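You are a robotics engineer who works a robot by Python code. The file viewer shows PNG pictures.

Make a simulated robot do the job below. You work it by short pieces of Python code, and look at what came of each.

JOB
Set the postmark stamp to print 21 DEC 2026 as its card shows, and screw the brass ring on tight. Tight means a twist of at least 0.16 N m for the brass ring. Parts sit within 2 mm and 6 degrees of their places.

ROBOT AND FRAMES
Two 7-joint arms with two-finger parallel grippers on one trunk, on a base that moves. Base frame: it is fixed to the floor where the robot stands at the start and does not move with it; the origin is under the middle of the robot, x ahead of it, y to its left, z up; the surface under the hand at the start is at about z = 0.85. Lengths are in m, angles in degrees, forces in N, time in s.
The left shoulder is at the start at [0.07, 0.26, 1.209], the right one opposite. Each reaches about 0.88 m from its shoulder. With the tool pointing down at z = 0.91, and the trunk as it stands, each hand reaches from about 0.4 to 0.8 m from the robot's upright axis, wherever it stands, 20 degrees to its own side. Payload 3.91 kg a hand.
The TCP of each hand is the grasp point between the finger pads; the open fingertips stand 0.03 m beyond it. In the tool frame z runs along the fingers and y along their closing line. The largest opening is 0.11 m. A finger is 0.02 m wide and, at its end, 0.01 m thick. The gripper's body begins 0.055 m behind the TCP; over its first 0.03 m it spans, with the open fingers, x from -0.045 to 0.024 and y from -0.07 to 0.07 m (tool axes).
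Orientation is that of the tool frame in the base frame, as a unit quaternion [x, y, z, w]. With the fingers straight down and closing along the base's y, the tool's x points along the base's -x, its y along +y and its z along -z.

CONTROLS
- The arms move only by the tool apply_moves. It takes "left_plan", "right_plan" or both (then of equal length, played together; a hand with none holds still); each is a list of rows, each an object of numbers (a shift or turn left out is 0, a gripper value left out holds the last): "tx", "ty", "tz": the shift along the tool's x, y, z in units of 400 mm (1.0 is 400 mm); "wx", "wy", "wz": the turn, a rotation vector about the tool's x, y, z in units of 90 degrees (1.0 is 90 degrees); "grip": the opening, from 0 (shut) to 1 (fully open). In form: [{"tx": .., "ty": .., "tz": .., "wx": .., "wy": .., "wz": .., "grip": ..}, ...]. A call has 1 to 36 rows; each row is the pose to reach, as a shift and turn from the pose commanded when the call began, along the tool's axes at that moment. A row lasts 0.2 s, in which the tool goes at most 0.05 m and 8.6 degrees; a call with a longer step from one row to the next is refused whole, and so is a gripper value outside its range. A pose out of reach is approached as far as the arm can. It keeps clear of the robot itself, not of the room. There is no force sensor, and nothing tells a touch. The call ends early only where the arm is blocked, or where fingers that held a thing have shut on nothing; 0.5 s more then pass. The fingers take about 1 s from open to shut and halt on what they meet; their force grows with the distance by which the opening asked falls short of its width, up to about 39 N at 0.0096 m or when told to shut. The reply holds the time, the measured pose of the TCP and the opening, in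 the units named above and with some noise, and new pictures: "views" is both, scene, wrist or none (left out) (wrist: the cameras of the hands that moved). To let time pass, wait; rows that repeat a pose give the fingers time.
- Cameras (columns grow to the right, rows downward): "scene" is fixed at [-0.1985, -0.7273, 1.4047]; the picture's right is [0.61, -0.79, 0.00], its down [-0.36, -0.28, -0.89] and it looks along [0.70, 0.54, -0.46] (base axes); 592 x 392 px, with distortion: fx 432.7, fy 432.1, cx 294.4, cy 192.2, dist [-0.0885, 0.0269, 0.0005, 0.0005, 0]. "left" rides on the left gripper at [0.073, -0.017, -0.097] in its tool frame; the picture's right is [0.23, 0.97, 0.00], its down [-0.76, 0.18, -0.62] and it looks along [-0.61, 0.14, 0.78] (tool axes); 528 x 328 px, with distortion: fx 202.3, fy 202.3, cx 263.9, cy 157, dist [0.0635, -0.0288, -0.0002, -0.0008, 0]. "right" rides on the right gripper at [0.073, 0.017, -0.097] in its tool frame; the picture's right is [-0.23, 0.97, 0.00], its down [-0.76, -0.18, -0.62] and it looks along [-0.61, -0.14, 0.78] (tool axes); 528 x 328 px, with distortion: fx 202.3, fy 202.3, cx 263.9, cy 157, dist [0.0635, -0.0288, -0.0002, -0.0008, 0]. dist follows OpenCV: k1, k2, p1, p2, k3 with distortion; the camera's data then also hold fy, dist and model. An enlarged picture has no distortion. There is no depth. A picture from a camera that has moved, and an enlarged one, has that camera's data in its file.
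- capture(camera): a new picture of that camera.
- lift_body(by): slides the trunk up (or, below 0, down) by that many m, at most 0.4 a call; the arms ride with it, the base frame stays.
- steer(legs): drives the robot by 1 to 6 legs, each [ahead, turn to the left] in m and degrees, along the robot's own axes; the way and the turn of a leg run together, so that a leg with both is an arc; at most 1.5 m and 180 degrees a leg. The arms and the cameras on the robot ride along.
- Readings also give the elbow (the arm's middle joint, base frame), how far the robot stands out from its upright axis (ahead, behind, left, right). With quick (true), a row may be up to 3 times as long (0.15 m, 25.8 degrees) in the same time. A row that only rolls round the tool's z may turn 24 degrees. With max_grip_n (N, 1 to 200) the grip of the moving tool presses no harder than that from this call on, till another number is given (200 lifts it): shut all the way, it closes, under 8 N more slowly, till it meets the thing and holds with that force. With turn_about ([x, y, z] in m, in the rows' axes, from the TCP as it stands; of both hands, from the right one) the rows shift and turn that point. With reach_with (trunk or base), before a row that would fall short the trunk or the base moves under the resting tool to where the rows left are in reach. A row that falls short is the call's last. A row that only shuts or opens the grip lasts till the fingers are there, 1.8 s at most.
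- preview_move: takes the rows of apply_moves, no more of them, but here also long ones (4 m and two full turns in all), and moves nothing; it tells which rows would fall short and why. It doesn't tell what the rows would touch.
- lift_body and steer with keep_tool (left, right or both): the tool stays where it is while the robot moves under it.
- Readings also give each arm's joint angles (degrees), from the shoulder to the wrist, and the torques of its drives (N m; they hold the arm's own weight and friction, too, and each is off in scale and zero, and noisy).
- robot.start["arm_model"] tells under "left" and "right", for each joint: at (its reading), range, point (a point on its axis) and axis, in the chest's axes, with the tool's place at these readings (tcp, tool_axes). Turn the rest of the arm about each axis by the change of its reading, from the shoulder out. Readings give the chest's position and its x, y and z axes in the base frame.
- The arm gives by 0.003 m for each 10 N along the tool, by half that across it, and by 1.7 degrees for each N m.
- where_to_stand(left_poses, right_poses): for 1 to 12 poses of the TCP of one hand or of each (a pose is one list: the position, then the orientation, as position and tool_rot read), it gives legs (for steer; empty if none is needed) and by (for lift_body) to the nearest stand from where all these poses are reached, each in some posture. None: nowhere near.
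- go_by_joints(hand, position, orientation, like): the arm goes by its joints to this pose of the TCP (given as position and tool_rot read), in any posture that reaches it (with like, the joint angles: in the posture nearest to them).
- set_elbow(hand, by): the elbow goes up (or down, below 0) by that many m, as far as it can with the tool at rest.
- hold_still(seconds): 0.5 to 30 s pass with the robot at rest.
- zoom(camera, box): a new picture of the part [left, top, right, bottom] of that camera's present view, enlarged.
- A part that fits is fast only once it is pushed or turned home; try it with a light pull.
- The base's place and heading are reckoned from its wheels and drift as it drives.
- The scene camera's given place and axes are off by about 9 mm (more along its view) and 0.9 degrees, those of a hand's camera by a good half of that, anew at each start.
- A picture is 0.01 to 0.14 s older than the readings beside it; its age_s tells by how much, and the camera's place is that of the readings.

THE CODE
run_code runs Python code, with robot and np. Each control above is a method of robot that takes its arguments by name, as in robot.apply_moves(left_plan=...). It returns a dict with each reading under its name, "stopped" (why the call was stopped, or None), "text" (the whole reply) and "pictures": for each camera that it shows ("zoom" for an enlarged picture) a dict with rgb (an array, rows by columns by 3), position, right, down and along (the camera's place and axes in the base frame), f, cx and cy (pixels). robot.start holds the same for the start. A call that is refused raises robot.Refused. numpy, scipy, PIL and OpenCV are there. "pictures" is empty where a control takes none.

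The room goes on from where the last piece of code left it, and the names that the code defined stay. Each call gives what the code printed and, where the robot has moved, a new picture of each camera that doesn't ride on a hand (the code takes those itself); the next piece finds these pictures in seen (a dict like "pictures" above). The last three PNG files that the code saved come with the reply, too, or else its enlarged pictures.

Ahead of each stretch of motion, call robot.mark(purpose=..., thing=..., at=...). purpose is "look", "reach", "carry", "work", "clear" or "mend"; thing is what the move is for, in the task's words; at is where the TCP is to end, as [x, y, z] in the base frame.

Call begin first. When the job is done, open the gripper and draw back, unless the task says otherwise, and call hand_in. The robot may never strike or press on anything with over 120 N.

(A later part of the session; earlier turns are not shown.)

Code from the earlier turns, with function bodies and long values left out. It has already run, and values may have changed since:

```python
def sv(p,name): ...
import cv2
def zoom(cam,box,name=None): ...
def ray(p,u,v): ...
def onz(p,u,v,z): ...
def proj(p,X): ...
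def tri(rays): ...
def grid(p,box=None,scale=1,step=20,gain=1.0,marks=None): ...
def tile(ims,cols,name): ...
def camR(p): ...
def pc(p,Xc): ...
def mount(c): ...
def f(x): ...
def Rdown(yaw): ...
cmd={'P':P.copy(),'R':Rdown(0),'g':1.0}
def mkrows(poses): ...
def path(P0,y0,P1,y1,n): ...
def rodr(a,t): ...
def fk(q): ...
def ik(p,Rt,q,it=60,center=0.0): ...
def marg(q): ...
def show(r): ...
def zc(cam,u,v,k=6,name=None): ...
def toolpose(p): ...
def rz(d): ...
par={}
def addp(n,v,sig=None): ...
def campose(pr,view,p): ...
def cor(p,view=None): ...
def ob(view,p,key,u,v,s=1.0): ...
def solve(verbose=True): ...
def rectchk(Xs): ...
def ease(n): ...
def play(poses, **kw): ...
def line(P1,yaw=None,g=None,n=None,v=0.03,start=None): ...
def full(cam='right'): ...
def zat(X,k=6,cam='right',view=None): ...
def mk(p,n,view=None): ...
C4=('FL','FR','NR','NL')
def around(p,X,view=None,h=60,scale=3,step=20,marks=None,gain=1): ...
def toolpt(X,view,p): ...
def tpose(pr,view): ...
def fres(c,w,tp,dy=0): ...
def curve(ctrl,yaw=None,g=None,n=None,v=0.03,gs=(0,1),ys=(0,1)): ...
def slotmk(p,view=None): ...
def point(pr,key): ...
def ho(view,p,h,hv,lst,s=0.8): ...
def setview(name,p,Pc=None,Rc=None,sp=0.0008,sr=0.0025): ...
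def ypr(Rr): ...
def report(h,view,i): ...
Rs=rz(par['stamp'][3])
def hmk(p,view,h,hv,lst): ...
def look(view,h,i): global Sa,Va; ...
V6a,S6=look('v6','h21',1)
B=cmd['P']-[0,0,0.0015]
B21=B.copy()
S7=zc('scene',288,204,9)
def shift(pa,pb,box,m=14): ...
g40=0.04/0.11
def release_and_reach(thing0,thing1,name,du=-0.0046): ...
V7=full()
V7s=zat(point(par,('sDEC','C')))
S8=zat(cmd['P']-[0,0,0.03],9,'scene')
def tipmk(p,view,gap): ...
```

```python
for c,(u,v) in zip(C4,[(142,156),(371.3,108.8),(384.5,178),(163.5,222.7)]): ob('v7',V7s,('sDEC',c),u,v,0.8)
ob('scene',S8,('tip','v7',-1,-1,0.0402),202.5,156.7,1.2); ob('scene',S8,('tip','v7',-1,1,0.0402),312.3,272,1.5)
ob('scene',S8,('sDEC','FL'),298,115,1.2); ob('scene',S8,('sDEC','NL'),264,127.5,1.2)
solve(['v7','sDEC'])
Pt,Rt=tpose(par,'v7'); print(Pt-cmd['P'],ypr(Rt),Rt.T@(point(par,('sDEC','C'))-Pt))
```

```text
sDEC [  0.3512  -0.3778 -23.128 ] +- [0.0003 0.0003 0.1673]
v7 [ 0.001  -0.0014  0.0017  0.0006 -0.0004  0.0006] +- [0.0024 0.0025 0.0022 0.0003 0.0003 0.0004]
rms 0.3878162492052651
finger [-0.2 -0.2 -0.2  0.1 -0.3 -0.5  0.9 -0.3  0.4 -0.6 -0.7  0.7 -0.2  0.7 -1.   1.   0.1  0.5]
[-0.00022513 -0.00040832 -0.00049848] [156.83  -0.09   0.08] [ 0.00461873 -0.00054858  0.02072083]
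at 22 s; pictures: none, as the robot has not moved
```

```python
G=cmd['P']+cmd['R']@[0,-0.0005,0]
robot.mark(purpose='reach',thing='month slug DEC',at=[float(x) for x in G])
r=play([(G,cmd['yaw'],0.032/0.11),(G,cmd['yaw'],0.0)],max_grip_n=14)
assert 0.022<r['right_finger_gap']<0.026
A=np.r_[B21[:2],1.0300]+Rs@[-0.011-0.0042,0,0]
robot.mark(purpose='carry',thing='month slug DEC',at=[float(x) for x in A])
p0=cmd['P']
pl=curve([p0+[0,0,0.04],np.r_[p0[:2],1.04],np.r_[A[:2],1.085],A+[0,0,0.02],A],157.0,ys=(0.15,0.9),v=0.024)
print(np.array([p[0] for p in pl]).round(3))
r=play(pl)
addp('hDEC',[0,0,0,0.0046,0,0.0207],[0.005,0.03,0.005,0.0005,0.0003,0.0005])
V8a,S10=look('v8','hDEC',0)
```

```text
cmd [ 0.3472 -0.3756  0.9068] 156.94
t 23.8 stopped None P [0.3483, -0.3768, 0.9062] gap 0.0244
 ypr [156.93  -0.22   0.05] q [77.3, 56.2, -123.9, 116.2, -51.2, -24.4, -13.4] tau [19.2, 3.06, 5.98, 2.4, -0.11, 0.17, -0.09] chest [0.0005, -0.0001, 1.3807]
[[ 0.347 -0.376  0.916]
 [ 0.347 -0.376  0.931]
 [ 0.347 -0.376  0.95 ]
 [ 0.347 -0.376  0.974]
 [ 0.347 -0.375  1.002]
 [ 0.351 -0.362  1.027]
 [ 0.359 -0.338  1.045]
 [ 0.367 -0.31   1.056]
 [ 0.376 -0.282  1.064]
 [ 0.384 -0.254  1.071]
 [ 0.392 -0.228  1.075]
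 [ 0.399 -0.206  1.073]
 [ 0.4   -0.203  1.054]
 [ 0.4   -0.203  1.039]
 [ 0.4   -0.203  1.03 ]]
cmd [ 0.4001 -0.2029  1.03  ] 157.0
t 27.2 stopped None P [0.4002, -0.202, 1.0286] gap 0.0244
 ypr [156.93  -0.22   0.05] q [93.5, 28.7, -116.2, 125.0, -67.8, -10.9, 26.4] tau [25.57, -0.01, 7.5, 1.37, -0.1, 0.02, 0.02] chest [-0.0002, 0.0003, 1.38]
at 27 s; pictures: scene, a.png, b.png
```

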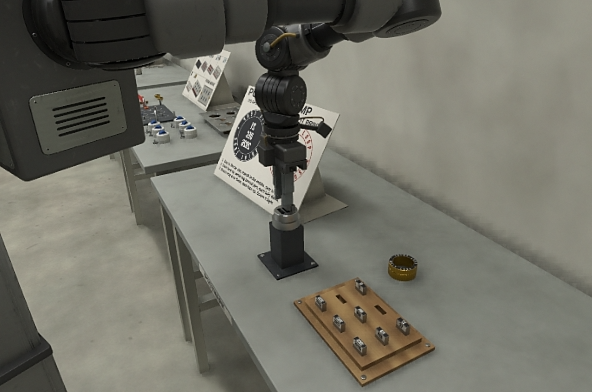

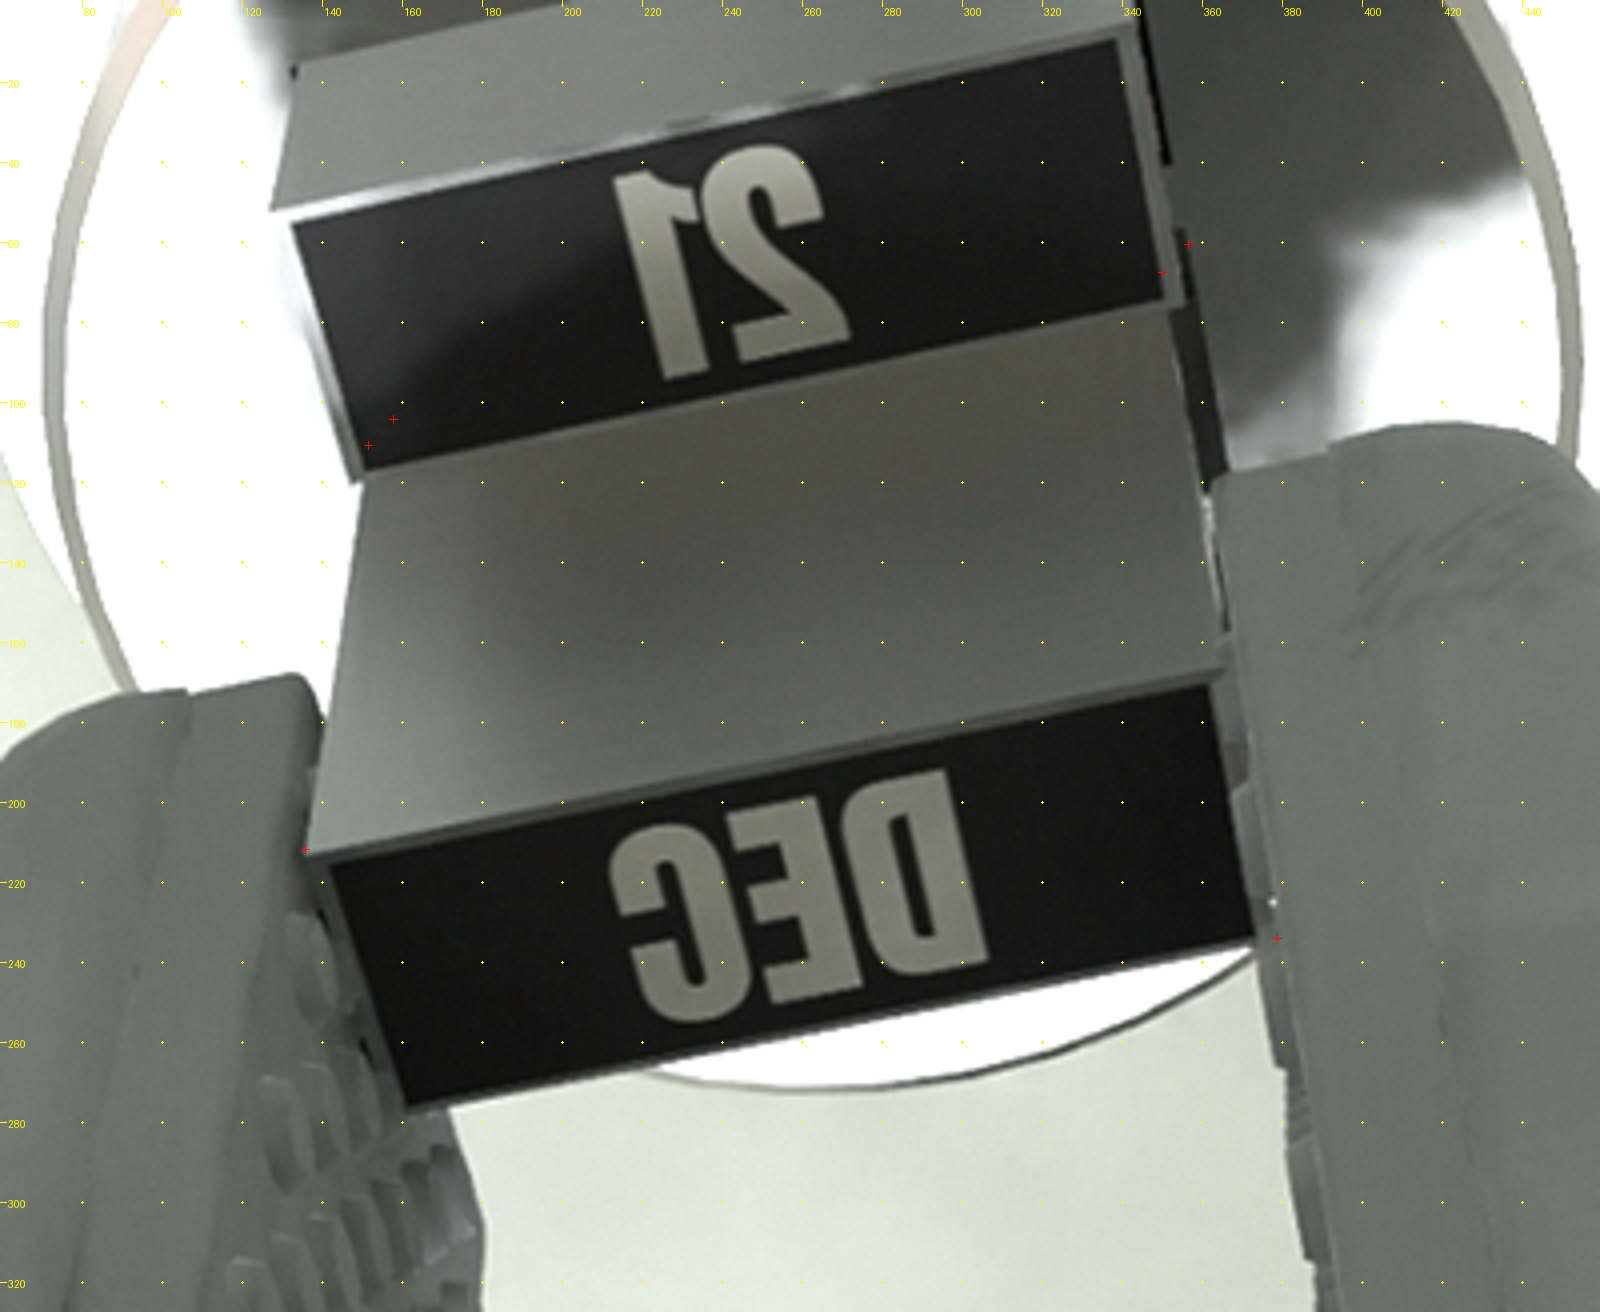

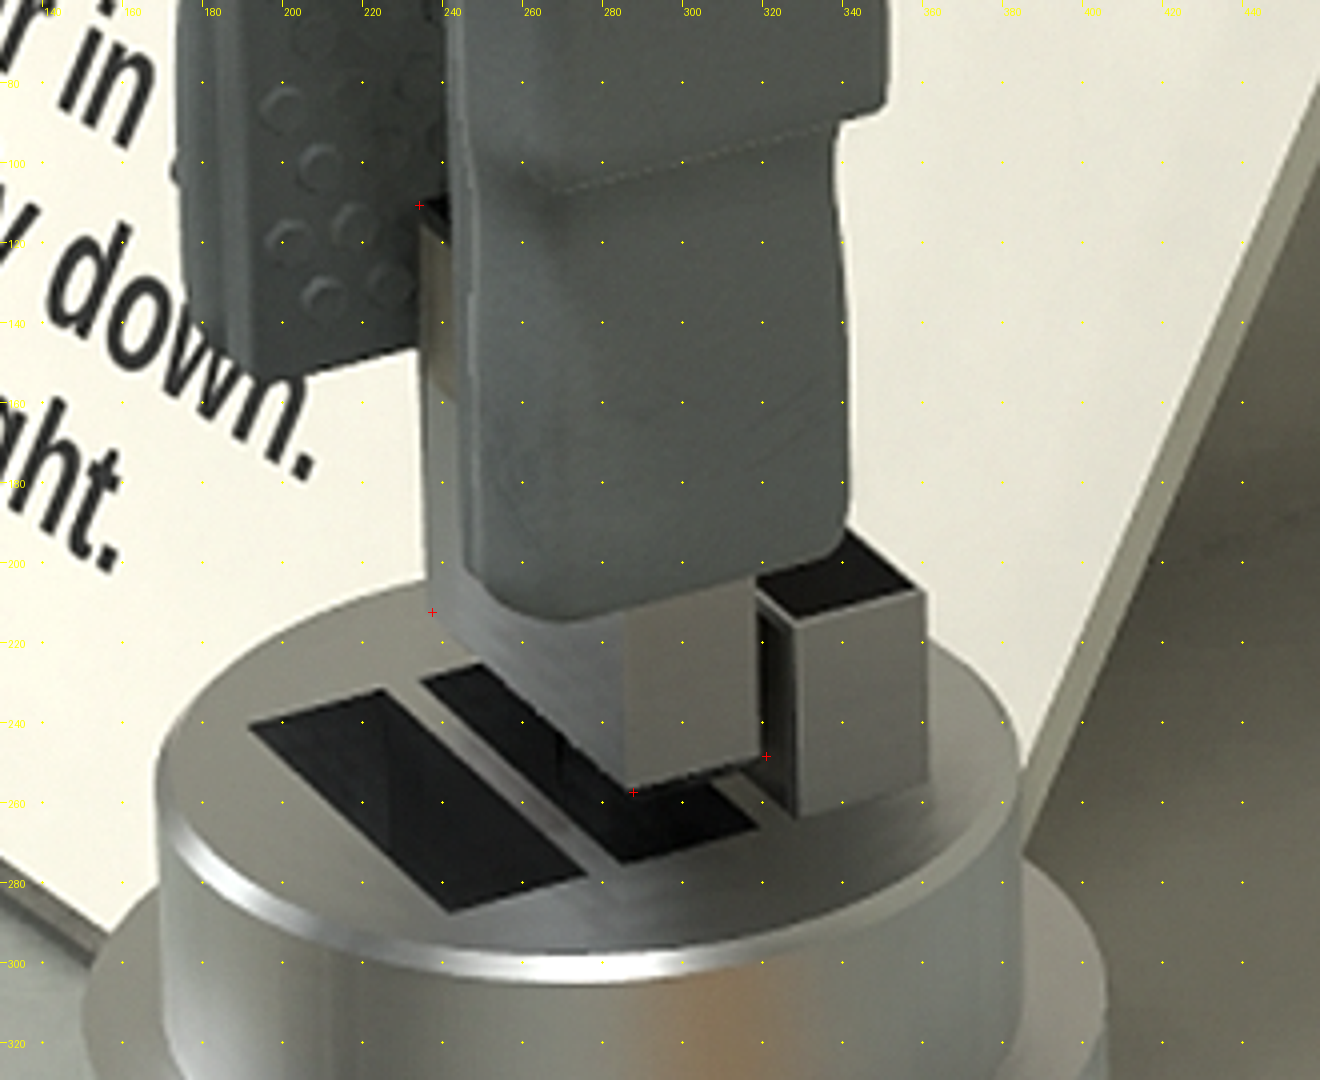

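```python
ob('v8',V8a,('slot',1,'FL'),131.5,16,0.8); ob('v8',V8a,('slot',1,'NR'),352.2,40.3,0.8); ob('v8',V8a,('slot',0,'FR'),355.3,56,0.8)
ho('v8',V8a,'hDEC','v8',[('FL',0,135.7,212.7),('FR',0,366.8,165.7)])
ho('scene',S10,'hDEC','v8',[('NL',1,236.3,211.5),('NR',1,286,256.3),('FR',1,319.5,247.5),('NL',0,233,110)],1.0)
ob('scene',S10,('tip','v8',-1,-1,0.0244),195,156,1.5)
solve(['hDEC','v8']); o=report('hDEC','v8',0)
print('21 top',[Rs.T@(tri([ray(cor(S10,'scene'),*a),ray(cor(V8a,'v8'),*b)])[0]-par['stamp'][:3]) for a,b in [((361,206.7),(343.3,4.5)),((328,215.3),(355.7,75.7))]])
```

```text
hDEC [-0.0005  0.0016  0.0019  0.0045  0.      0.0205] +- [0.0044 0.0075 0.0037 0.0001 0.0001 0.0003]
v8 [ 0.0006 -0.0017  0.001  -0.0006 -0.0004  0.0005] +- [0.0024 0.0024 0.0022 0.0004 0.0004 0.0004]
rms 0.3824642115031971
finger [-0.2 -0.2 -0.3  0.1 -0.2 -0.5  0.9 -0.3  0.5 -0.6 -0.8  0.7 -0.1  0.7 -1.1  1.   0.1  0.5]
tool-cmd mm [ 0.03  0.73 -0.15] [156.91  -0.17   0.09]
bottom [0.63 0.48 4.4 ] top [ 0.67  0.54 30.63] slug ypr [156.8   -0.07   0.12] slot yaw 156.91708975862755
21 top [array([ 0.01543541, -0.0126147 ,  0.01228807]), array([ 0.00701684, -0.01250903,  0.01227853])]
at 27 s; pictures: none, as the robot has not moved
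```

```python
def insert(o,thing,gain=0.9):
    d=Rs@[-gain*o[0][0],-gain*o[0][1],0]; dz=o[1][2]-0.0122+0.002; p0=cmd['P']+d
    B=p0-[0,0,dz]
    robot.mark(purpose='carry',thing=thing,at=[float(x) for x in B])
    return play([(p0-[0,0,z],cmd['yaw'],None) for z in (0.001,0.003,0.006,0.0105,0.015,0.0185,dz)])
r=insert(o,'month slug DEC')
V9a,S11=look('v9','hDEC',0)
```

```text
cmd [ 0.3994 -0.2031  1.0096] 157.0
t 28.9 stopped None P [0.3999, -0.2041, 1.01] gap 0.0244
 ypr [156.93  -0.09   0.14] q [90.9, 28.6, -116.8, 123.3, -67.0, -13.3, 24.9] tau [23.98, 0.53, 6.7, 1.32, -0.07, 0.16, -0.01] chest [-0.0007, 0.0001, 1.3801]
at 29 s; pictures: scene, a.png, b.png
```

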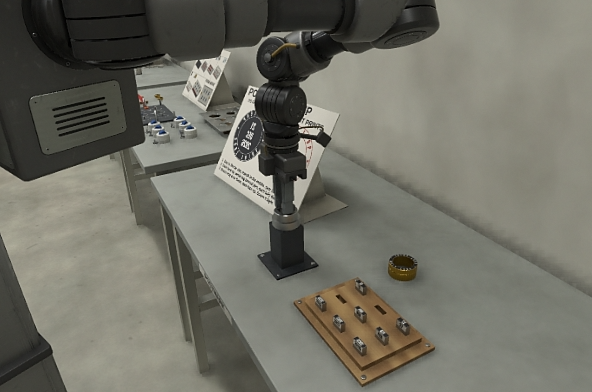

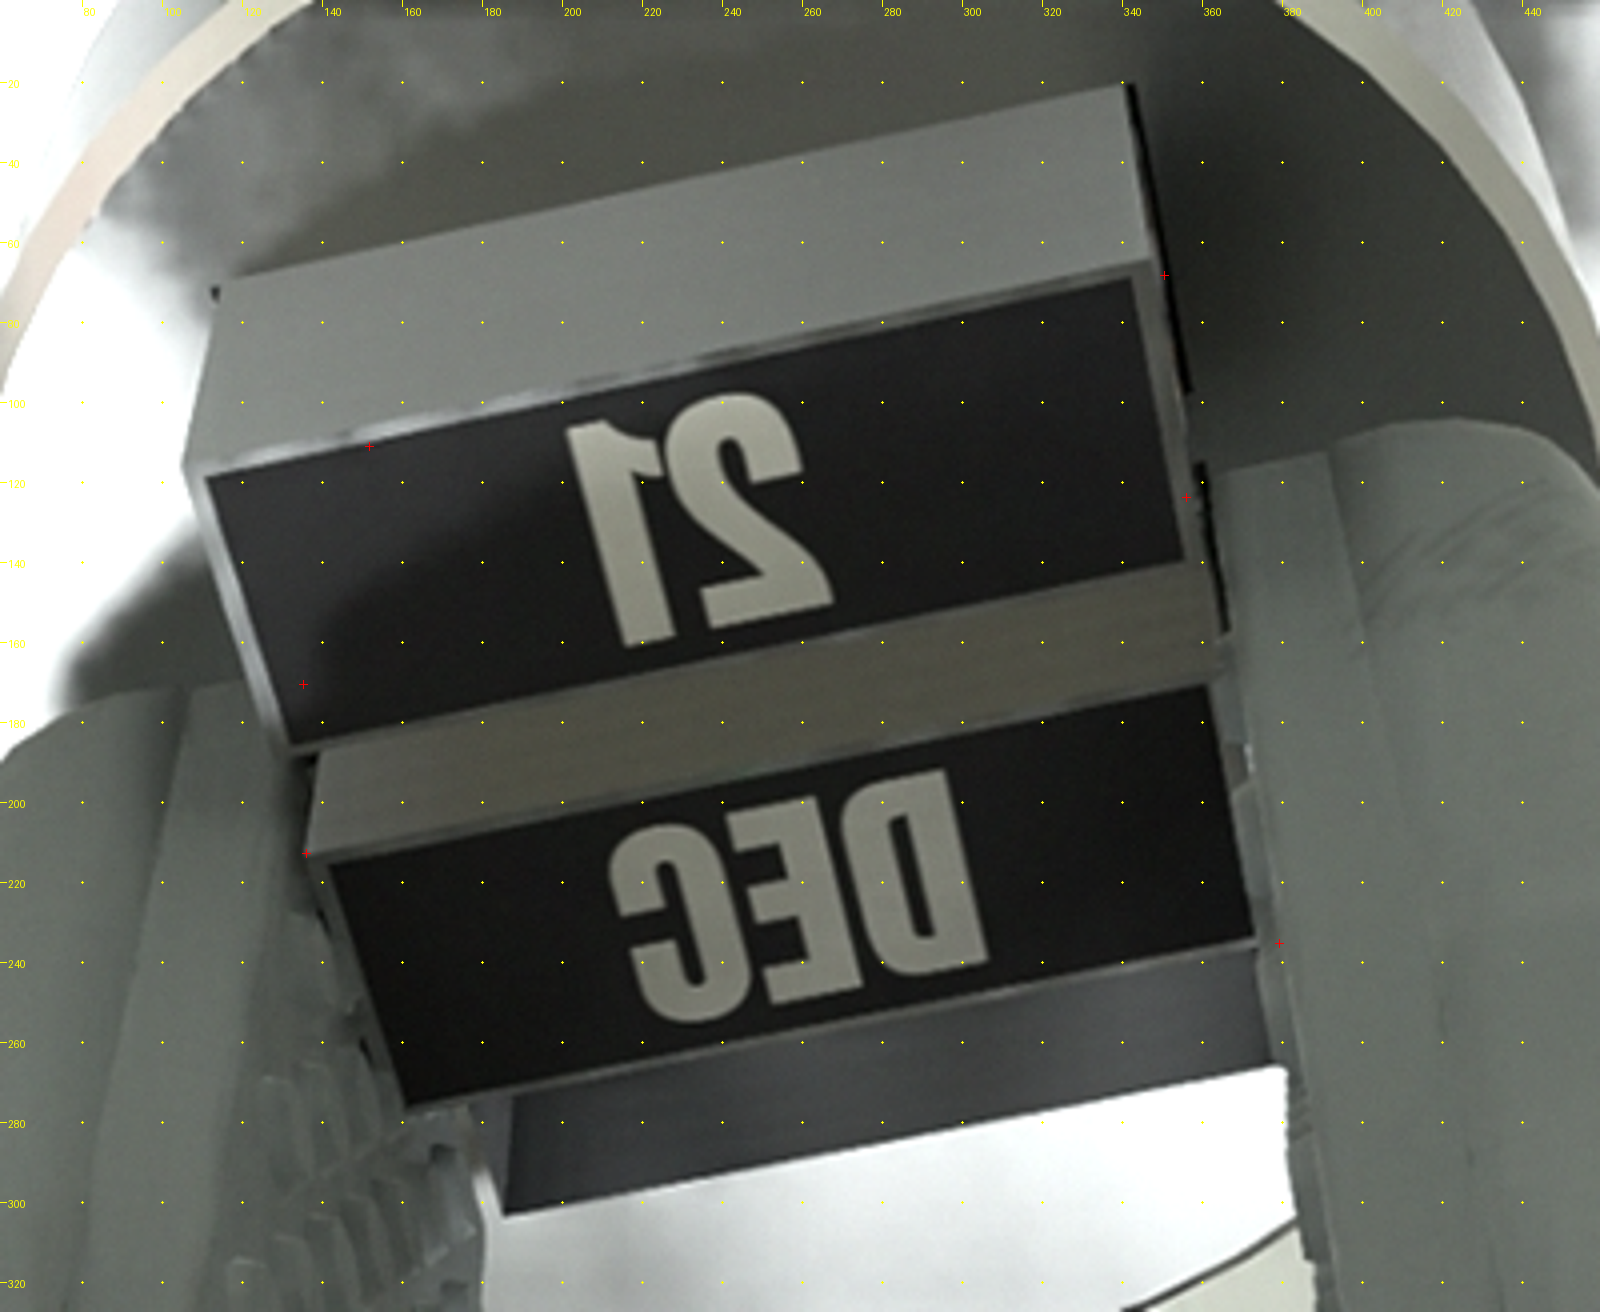

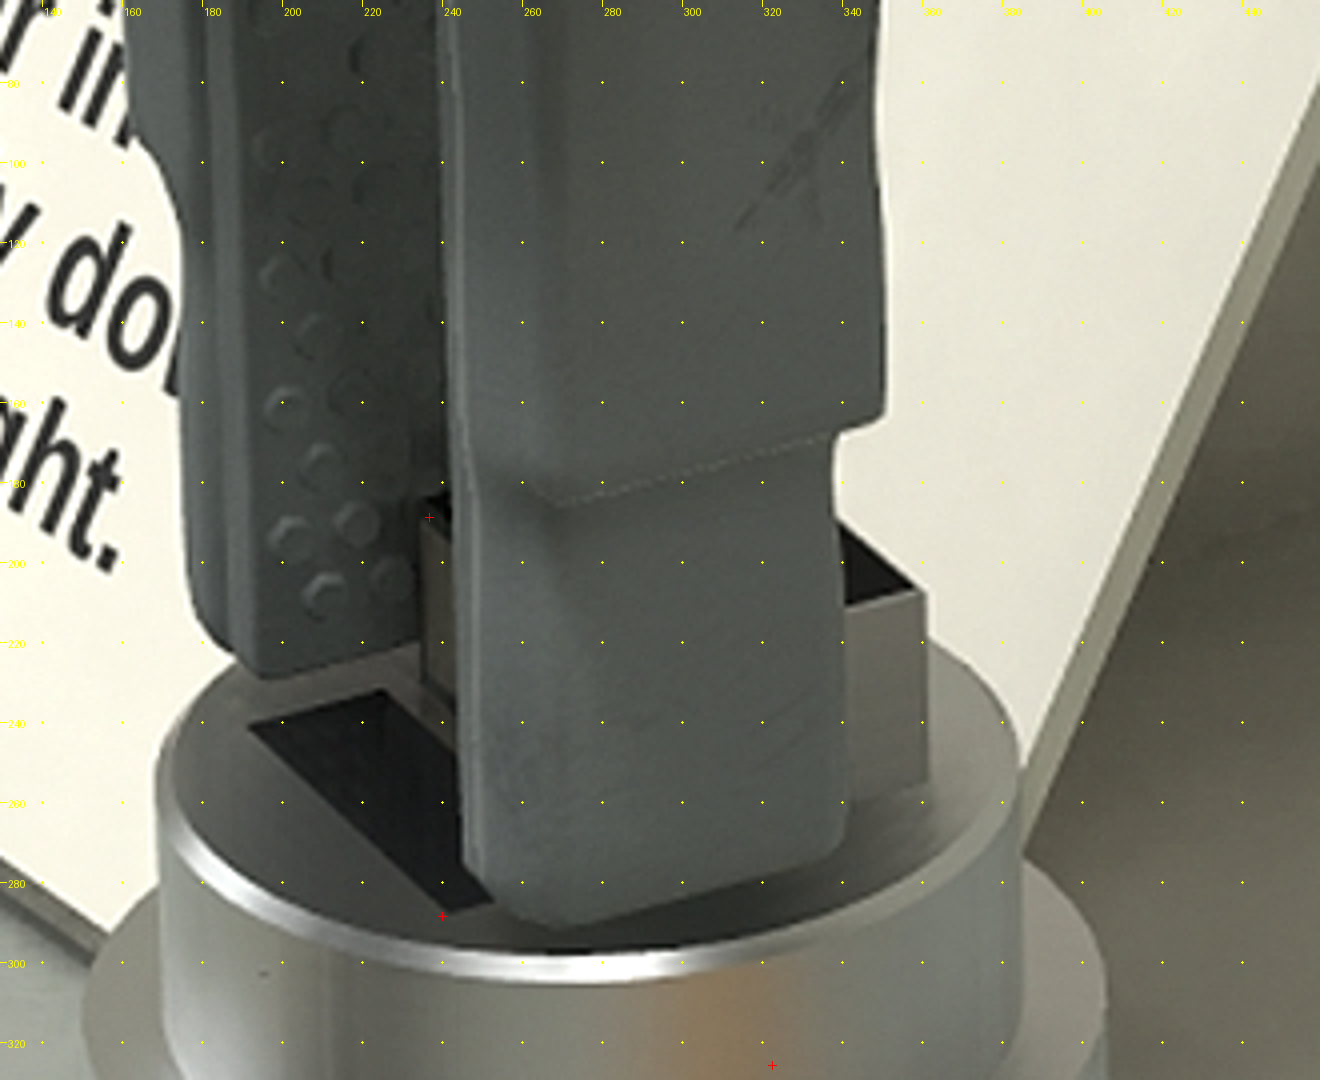

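```python
BD=cmd['P'].copy()
def release_and_reach(thing0,thing1,name,du=-0.0046):
    p0=cmd['P']+[0,0,0.002]
    robot.mark(purpose='clear',thing=thing0,at=[float(x) for x in p0])
    play([(p0,cmd['yaw'],None),(p0,cmd['yaw'],g40)])
    s=par[name]; Gp=np.r_[s[:2],par['slug'][2]+0.0212]+rz(s[2])@[du,0.0004,0]
    robot.mark(purpose='reach',thing=thing1,at=[float(x) for x in Gp])
    pl=curve([p0+[0,0,0.008],p0+[0,0,0.04],np.r_[Gp[:2],1.0],Gp+[0,0,0.025],Gp],180+s[2],v=0.027)
    print(np.array([p[0] for p in pl]).round(3))
    t=robot.preview_move(right_plan=mkrows([(p,Rdown(y),g) for p,y,g in pl]))['text']; print(t); assert 'every row' in t
    play(pl); return Gp
GY=release_and_reach('month slug DEC','year slug 2026','s2026')
V10=full(); setview('v10',V10); V10s=zat(point(par,('s2026','C'))); S12=zat(cmd['P']-[0,0,0.03],9,'scene')
grid(V10s,scale=3,marks=mk(V10s,'s2026','v10'),gain=1.3).save('a.png'); grid(S12,scale=3,marks=mk(S12,'s2026','scene')+tipmk(S12,'v10',0.04),gain=1.3).save('b.png')
S13=zc('scene',288,204,9,'c.png')
```

```text
cmd [ 0.3994 -0.2031  1.0116] 157.0
t 29.6 stopped None P [0.4, -0.2043, 1.0097] gap 0.0405
 ypr [156.93  -0.09   0.14] q [90.9, 28.5, -116.8, 123.3, -67.1, -13.3, 24.9] tau [25.4, -0.44, 7.72, 1.24, -0.08, 0.11, -0.08] chest [-0.0003, -0.0002, 1.38]
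[[ 0.399 -0.203  1.022]
 [ 0.398 -0.205  1.039]
 [ 0.387 -0.226  1.042]
 [ 0.374 -0.251  1.04 ]
 [ 0.359 -0.279  1.036]
 [ 0.343 -0.309  1.031]
 [ 0.326 -0.341  1.025]
 [ 0.309 -0.373  1.018]
 [ 0.292 -0.405  1.009]
 [ 0.277 -0.434  0.998]
 [ 0.263 -0.459  0.983]
 [ 0.258 -0.468  0.959]
 [ 0.258 -0.468  0.935]
 [ 0.258 -0.468  0.917]
 [ 0.258 -0.468  0.907]]
every row is in reach
cmd [ 0.2585 -0.4684  0.9067] 156.75
t 33.1 stopped None P [0.2588, -0.4686, 0.9057] gap 0.0405
 ypr [156.93  -0.22   0.05] q [72.6, 77.3, -124.7, 119.9, -43.9, -26.5, -34.6] tau [10.58, 4.98, 5.11, 3.41, -0.04, 0.06, -0.06] chest [0.0005, -0.0009, 1.3787]
at 33 s; pictures: scene, a.png, b.png, c.png
```

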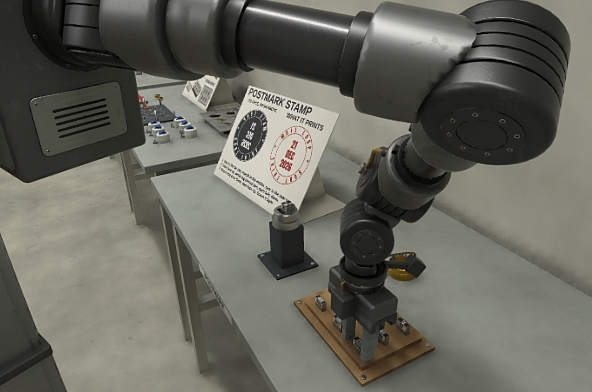

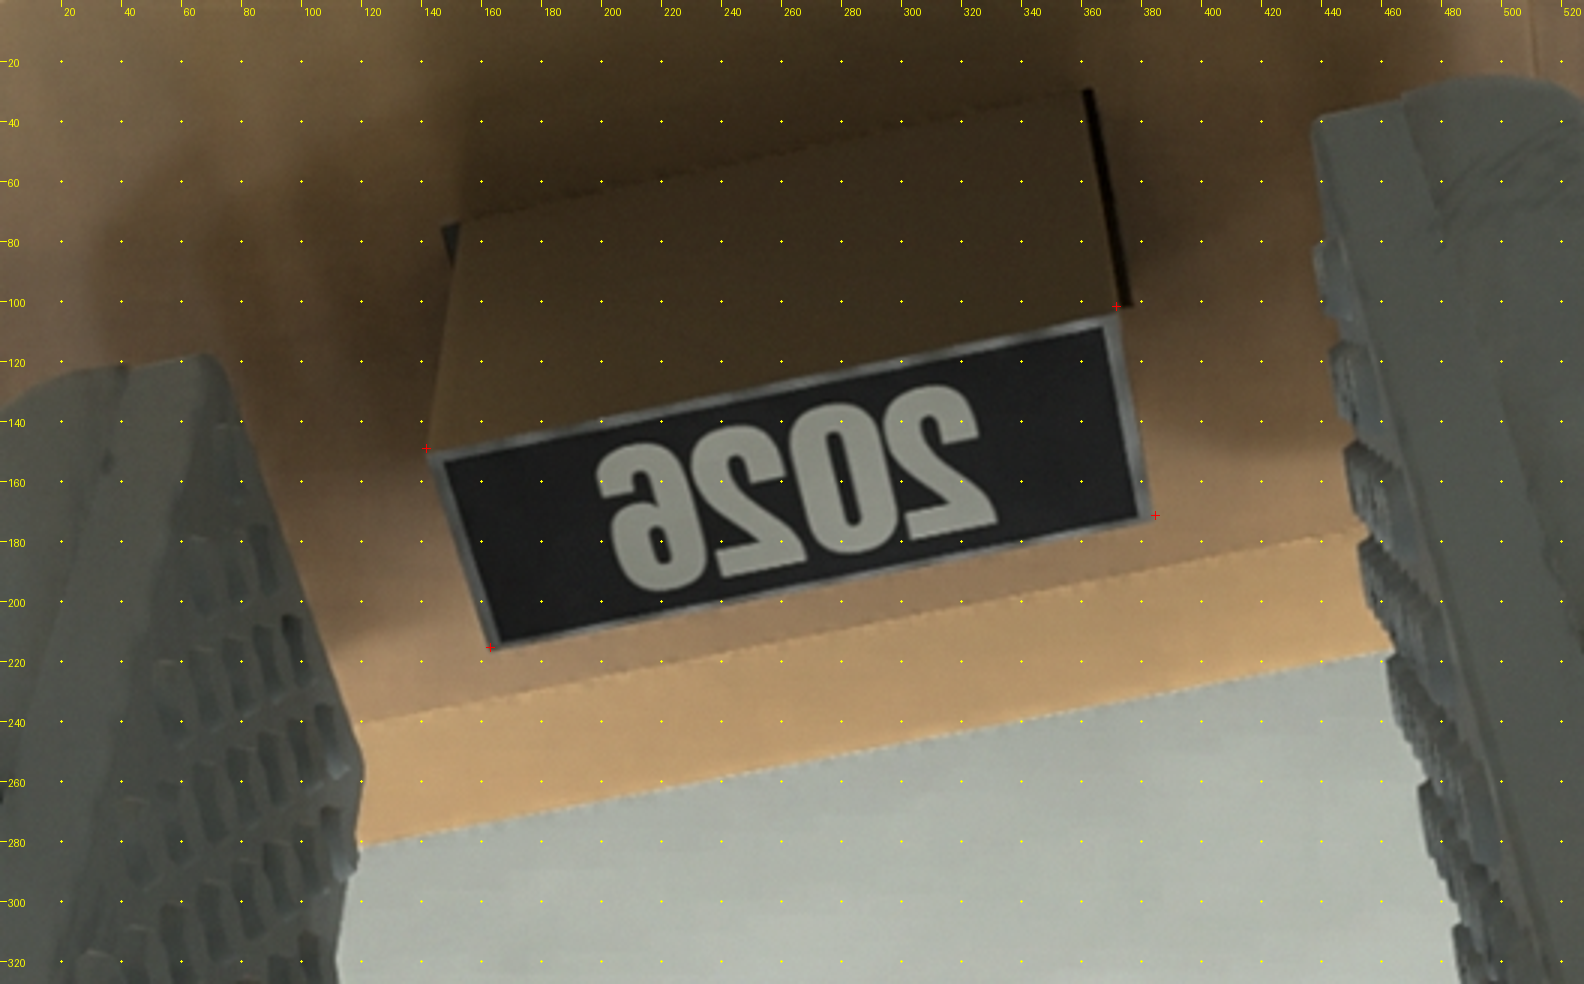

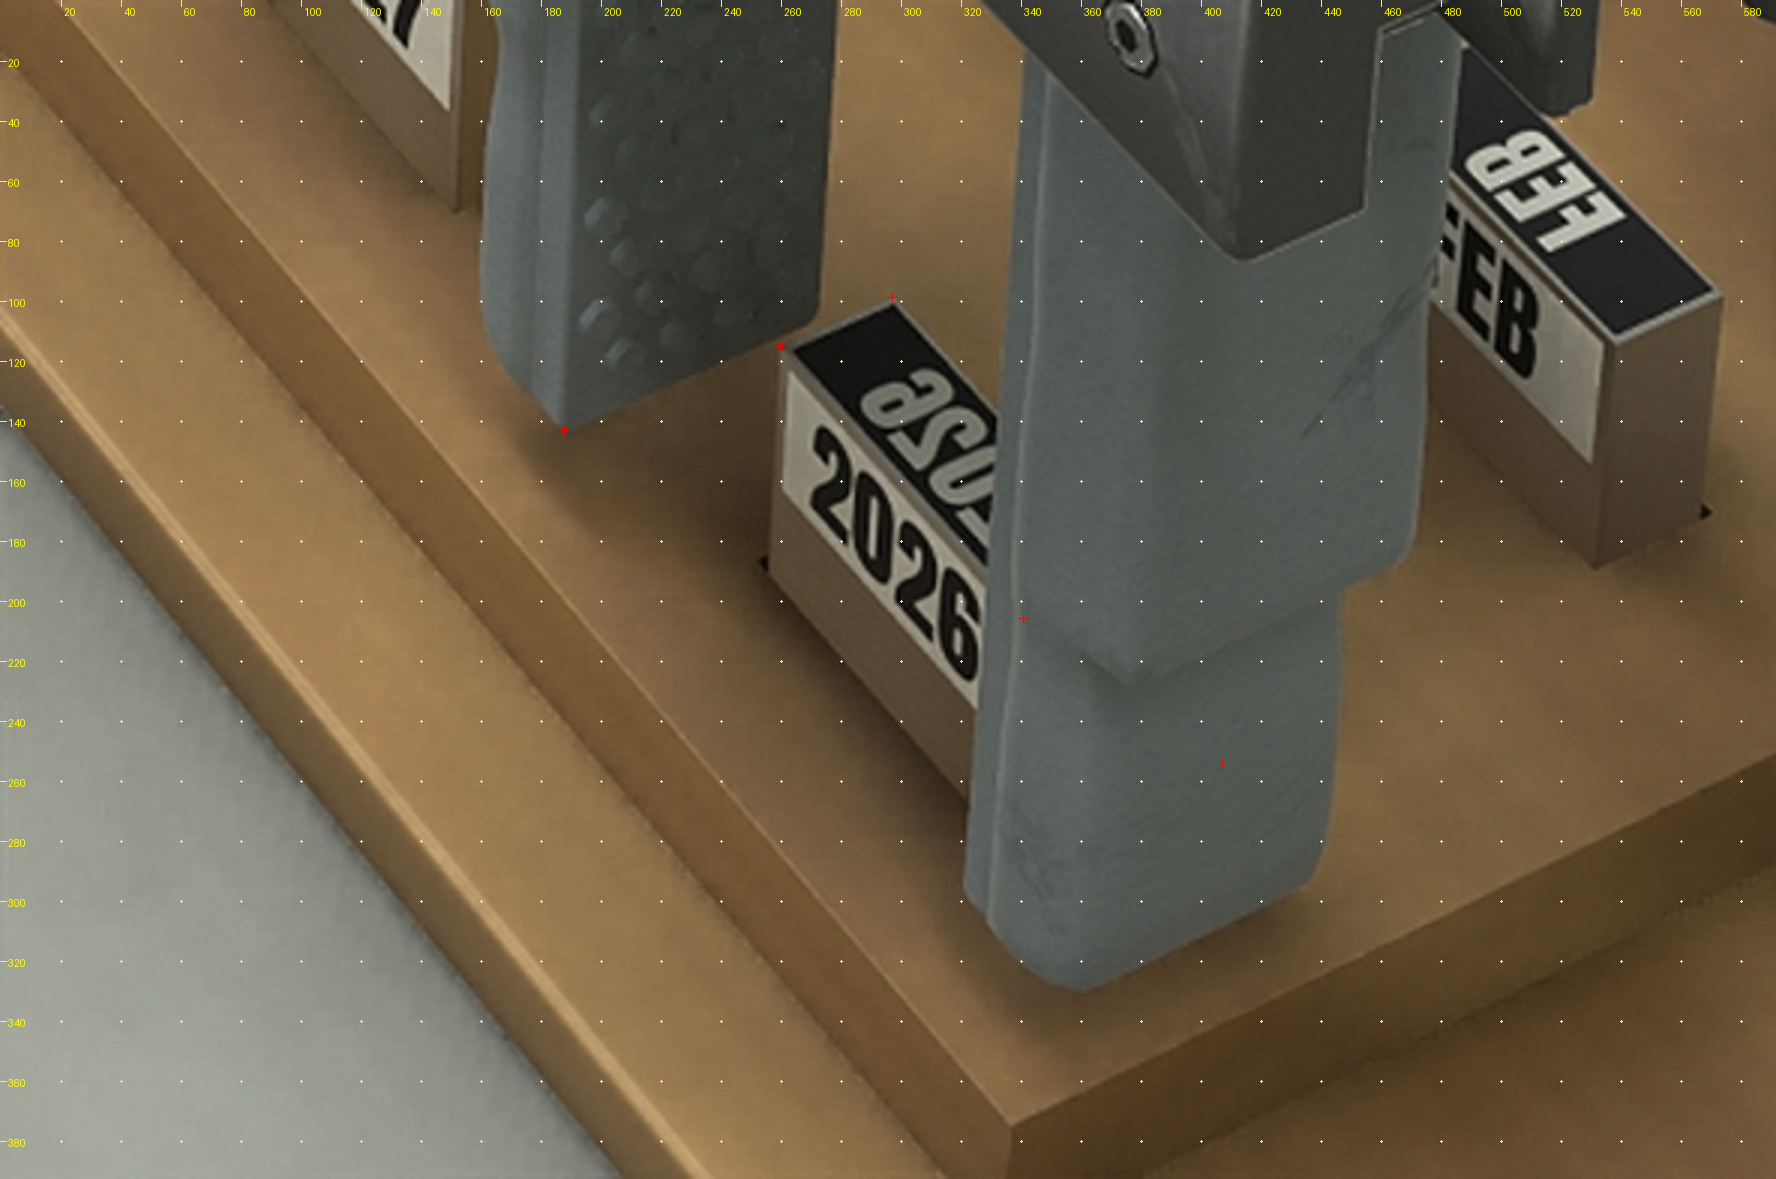

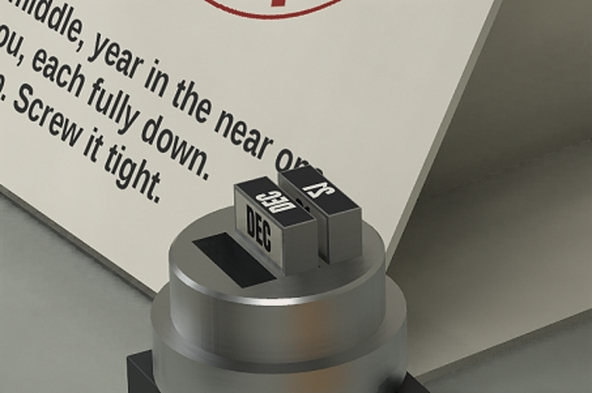

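```python
for c,(u,v) in zip(C4,[(141.5,150.7),(372,103.7),(384,173),(162.7,217)]): ob('v10',V10s,('s2026',c),u,v,0.8)
ob('scene',S12,('tip','v10',-1,-1,0.0405),188,143,1.2); ob('scene',S12,('tip','v10',-1,1,0.0405),320.5,297.5,1.5); ob('scene',S12,('tip','v10',1,-1,0.0405),271.7,106.5,1.5)
ob('scene',S12,('s2026','FL'),297.7,99,1.2); ob('scene',S12,('s2026','NL'),260.5,115,1.2)
solve(['v10','s2026'])
Pt,Rt=tpose(par,'v10'); hx=Rt.T@(point(par,('s2026','C'))-Pt); print(Pt-cmd['P'],ypr(Rt),hx)
assert abs(hx[0]-0.0046)<0.001 and abs(hx[1])<0.001
G=cmd['P']+cmd['R']@[0,hx[1],0]
robot.mark(purpose='reach',thing='year slug 2026',at=[float(x) for x in G])
r=play([(G,cmd['yaw'],0.032/0.11),(G,cmd['yaw'],0.0)],max_grip_n=14)
assert 0.022<r['right_finger_gap']<0.026
A=np.r_[BD[:2],1.0300]+Rs@[-0.011-(hx[0]-0.0045),0,0]
robot.mark(purpose='carry',thing='year slug 2026',at=[float(x) for x in A])
p0=cmd['P']
pl=curve([p0+[0,0,0.02],np.r_[p0[:2],0.99],np.r_[A[:2],1.09],A+[0,0,0.02],A],157.0,ys=(0.15,0.9),v=0.027)
print(np.array([p[0] for p in pl]).round(3))
t=robot.preview_move(right_plan=mkrows([(p,Rdown(y),g) for p,y,g in pl]))['text']; print(t); assert 'every row' in t
r=play(pl)
addp('hY',[0,0,0,hx[0],0,hx[2]],[0.005,0.03,0.005,0.0005,0.0003,0.0005])
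V11a,S14=look('v11','hY',-1)
V11b=zc('right',260,98); grid(V11b,scale=3,marks=slotmk(V11b,'v11'),gain=1.4).save('c.png')
```

```text
s2026 [  0.2625  -0.4706 -23.3374] +- [0.0003 0.0003 0.2242]
v10 [-0.0002 -0.001  -0.0009 -0.0001  0.0001  0.0002] +- [0.0024 0.0025 0.0023 0.0003 0.0003 0.0003]
rms 0.3793485039555546
finger [-0.2 -0.2 -0.3  0.  -0.2 -0.5  0.9 -0.4  0.5 -0.6 -0.8  0.8 -0.1  0.7 -1.1  1.   0.1  0.5]
[ 0.00019659 -0.00025438 -0.00093425] [156.81  -0.13   0.05] [0.00436747 0.0002353  0.02021354]
cmd [ 0.2584 -0.4686  0.9067] 156.75
t 35.1 stopped None P [0.2581, -0.4702, 0.9064] gap 0.0243
 ypr [157.04  -0.22   0.05] q [72.6, 77.5, -124.7, 120.0, -43.9, -26.4, -34.7] tau [11.25, 5.34, 5.45, 3.25, -0.21, 0.24, -0.01] chest [0.0004, -0.001, 1.3787]
[[ 0.258 -0.469  0.917]
 [ 0.258 -0.469  0.934]
 [ 0.258 -0.469  0.956]
 [ 0.264 -0.457  0.978]
 [ 0.275 -0.434  0.995]
 [ 0.288 -0.407  1.01 ]
 [ 0.303 -0.377  1.023]
 [ 0.318 -0.346  1.035]
 [ 0.333 -0.315  1.047]
 [ 0.348 -0.285  1.057]
 [ 0.362 -0.256  1.066]
 [ 0.375 -0.229  1.073]
 [ 0.387 -0.205  1.075]
 [ 0.389 -0.199  1.057]
 [ 0.389 -0.199  1.04 ]
 [ 0.389 -0.199  1.03 ]]
every row is in reach
cmd [ 0.3894 -0.1989  1.03  ] 157.0
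t 38.7 stopped None P [0.3894, -0.1979, 1.0307] gap 0.0243
 ypr [156.93  -0.11   0.02] q [94.2, 27.5, -117.5, 127.3, -67.0, -12.1, 29.5] tau [24.91, 0.55, 7.41, 1.23, -0.04, 0.01, -0.05] chest [0.0, -0.0005, 1.3795]
at 39 s; pictures: scene, a.png, b.png, c.png
```

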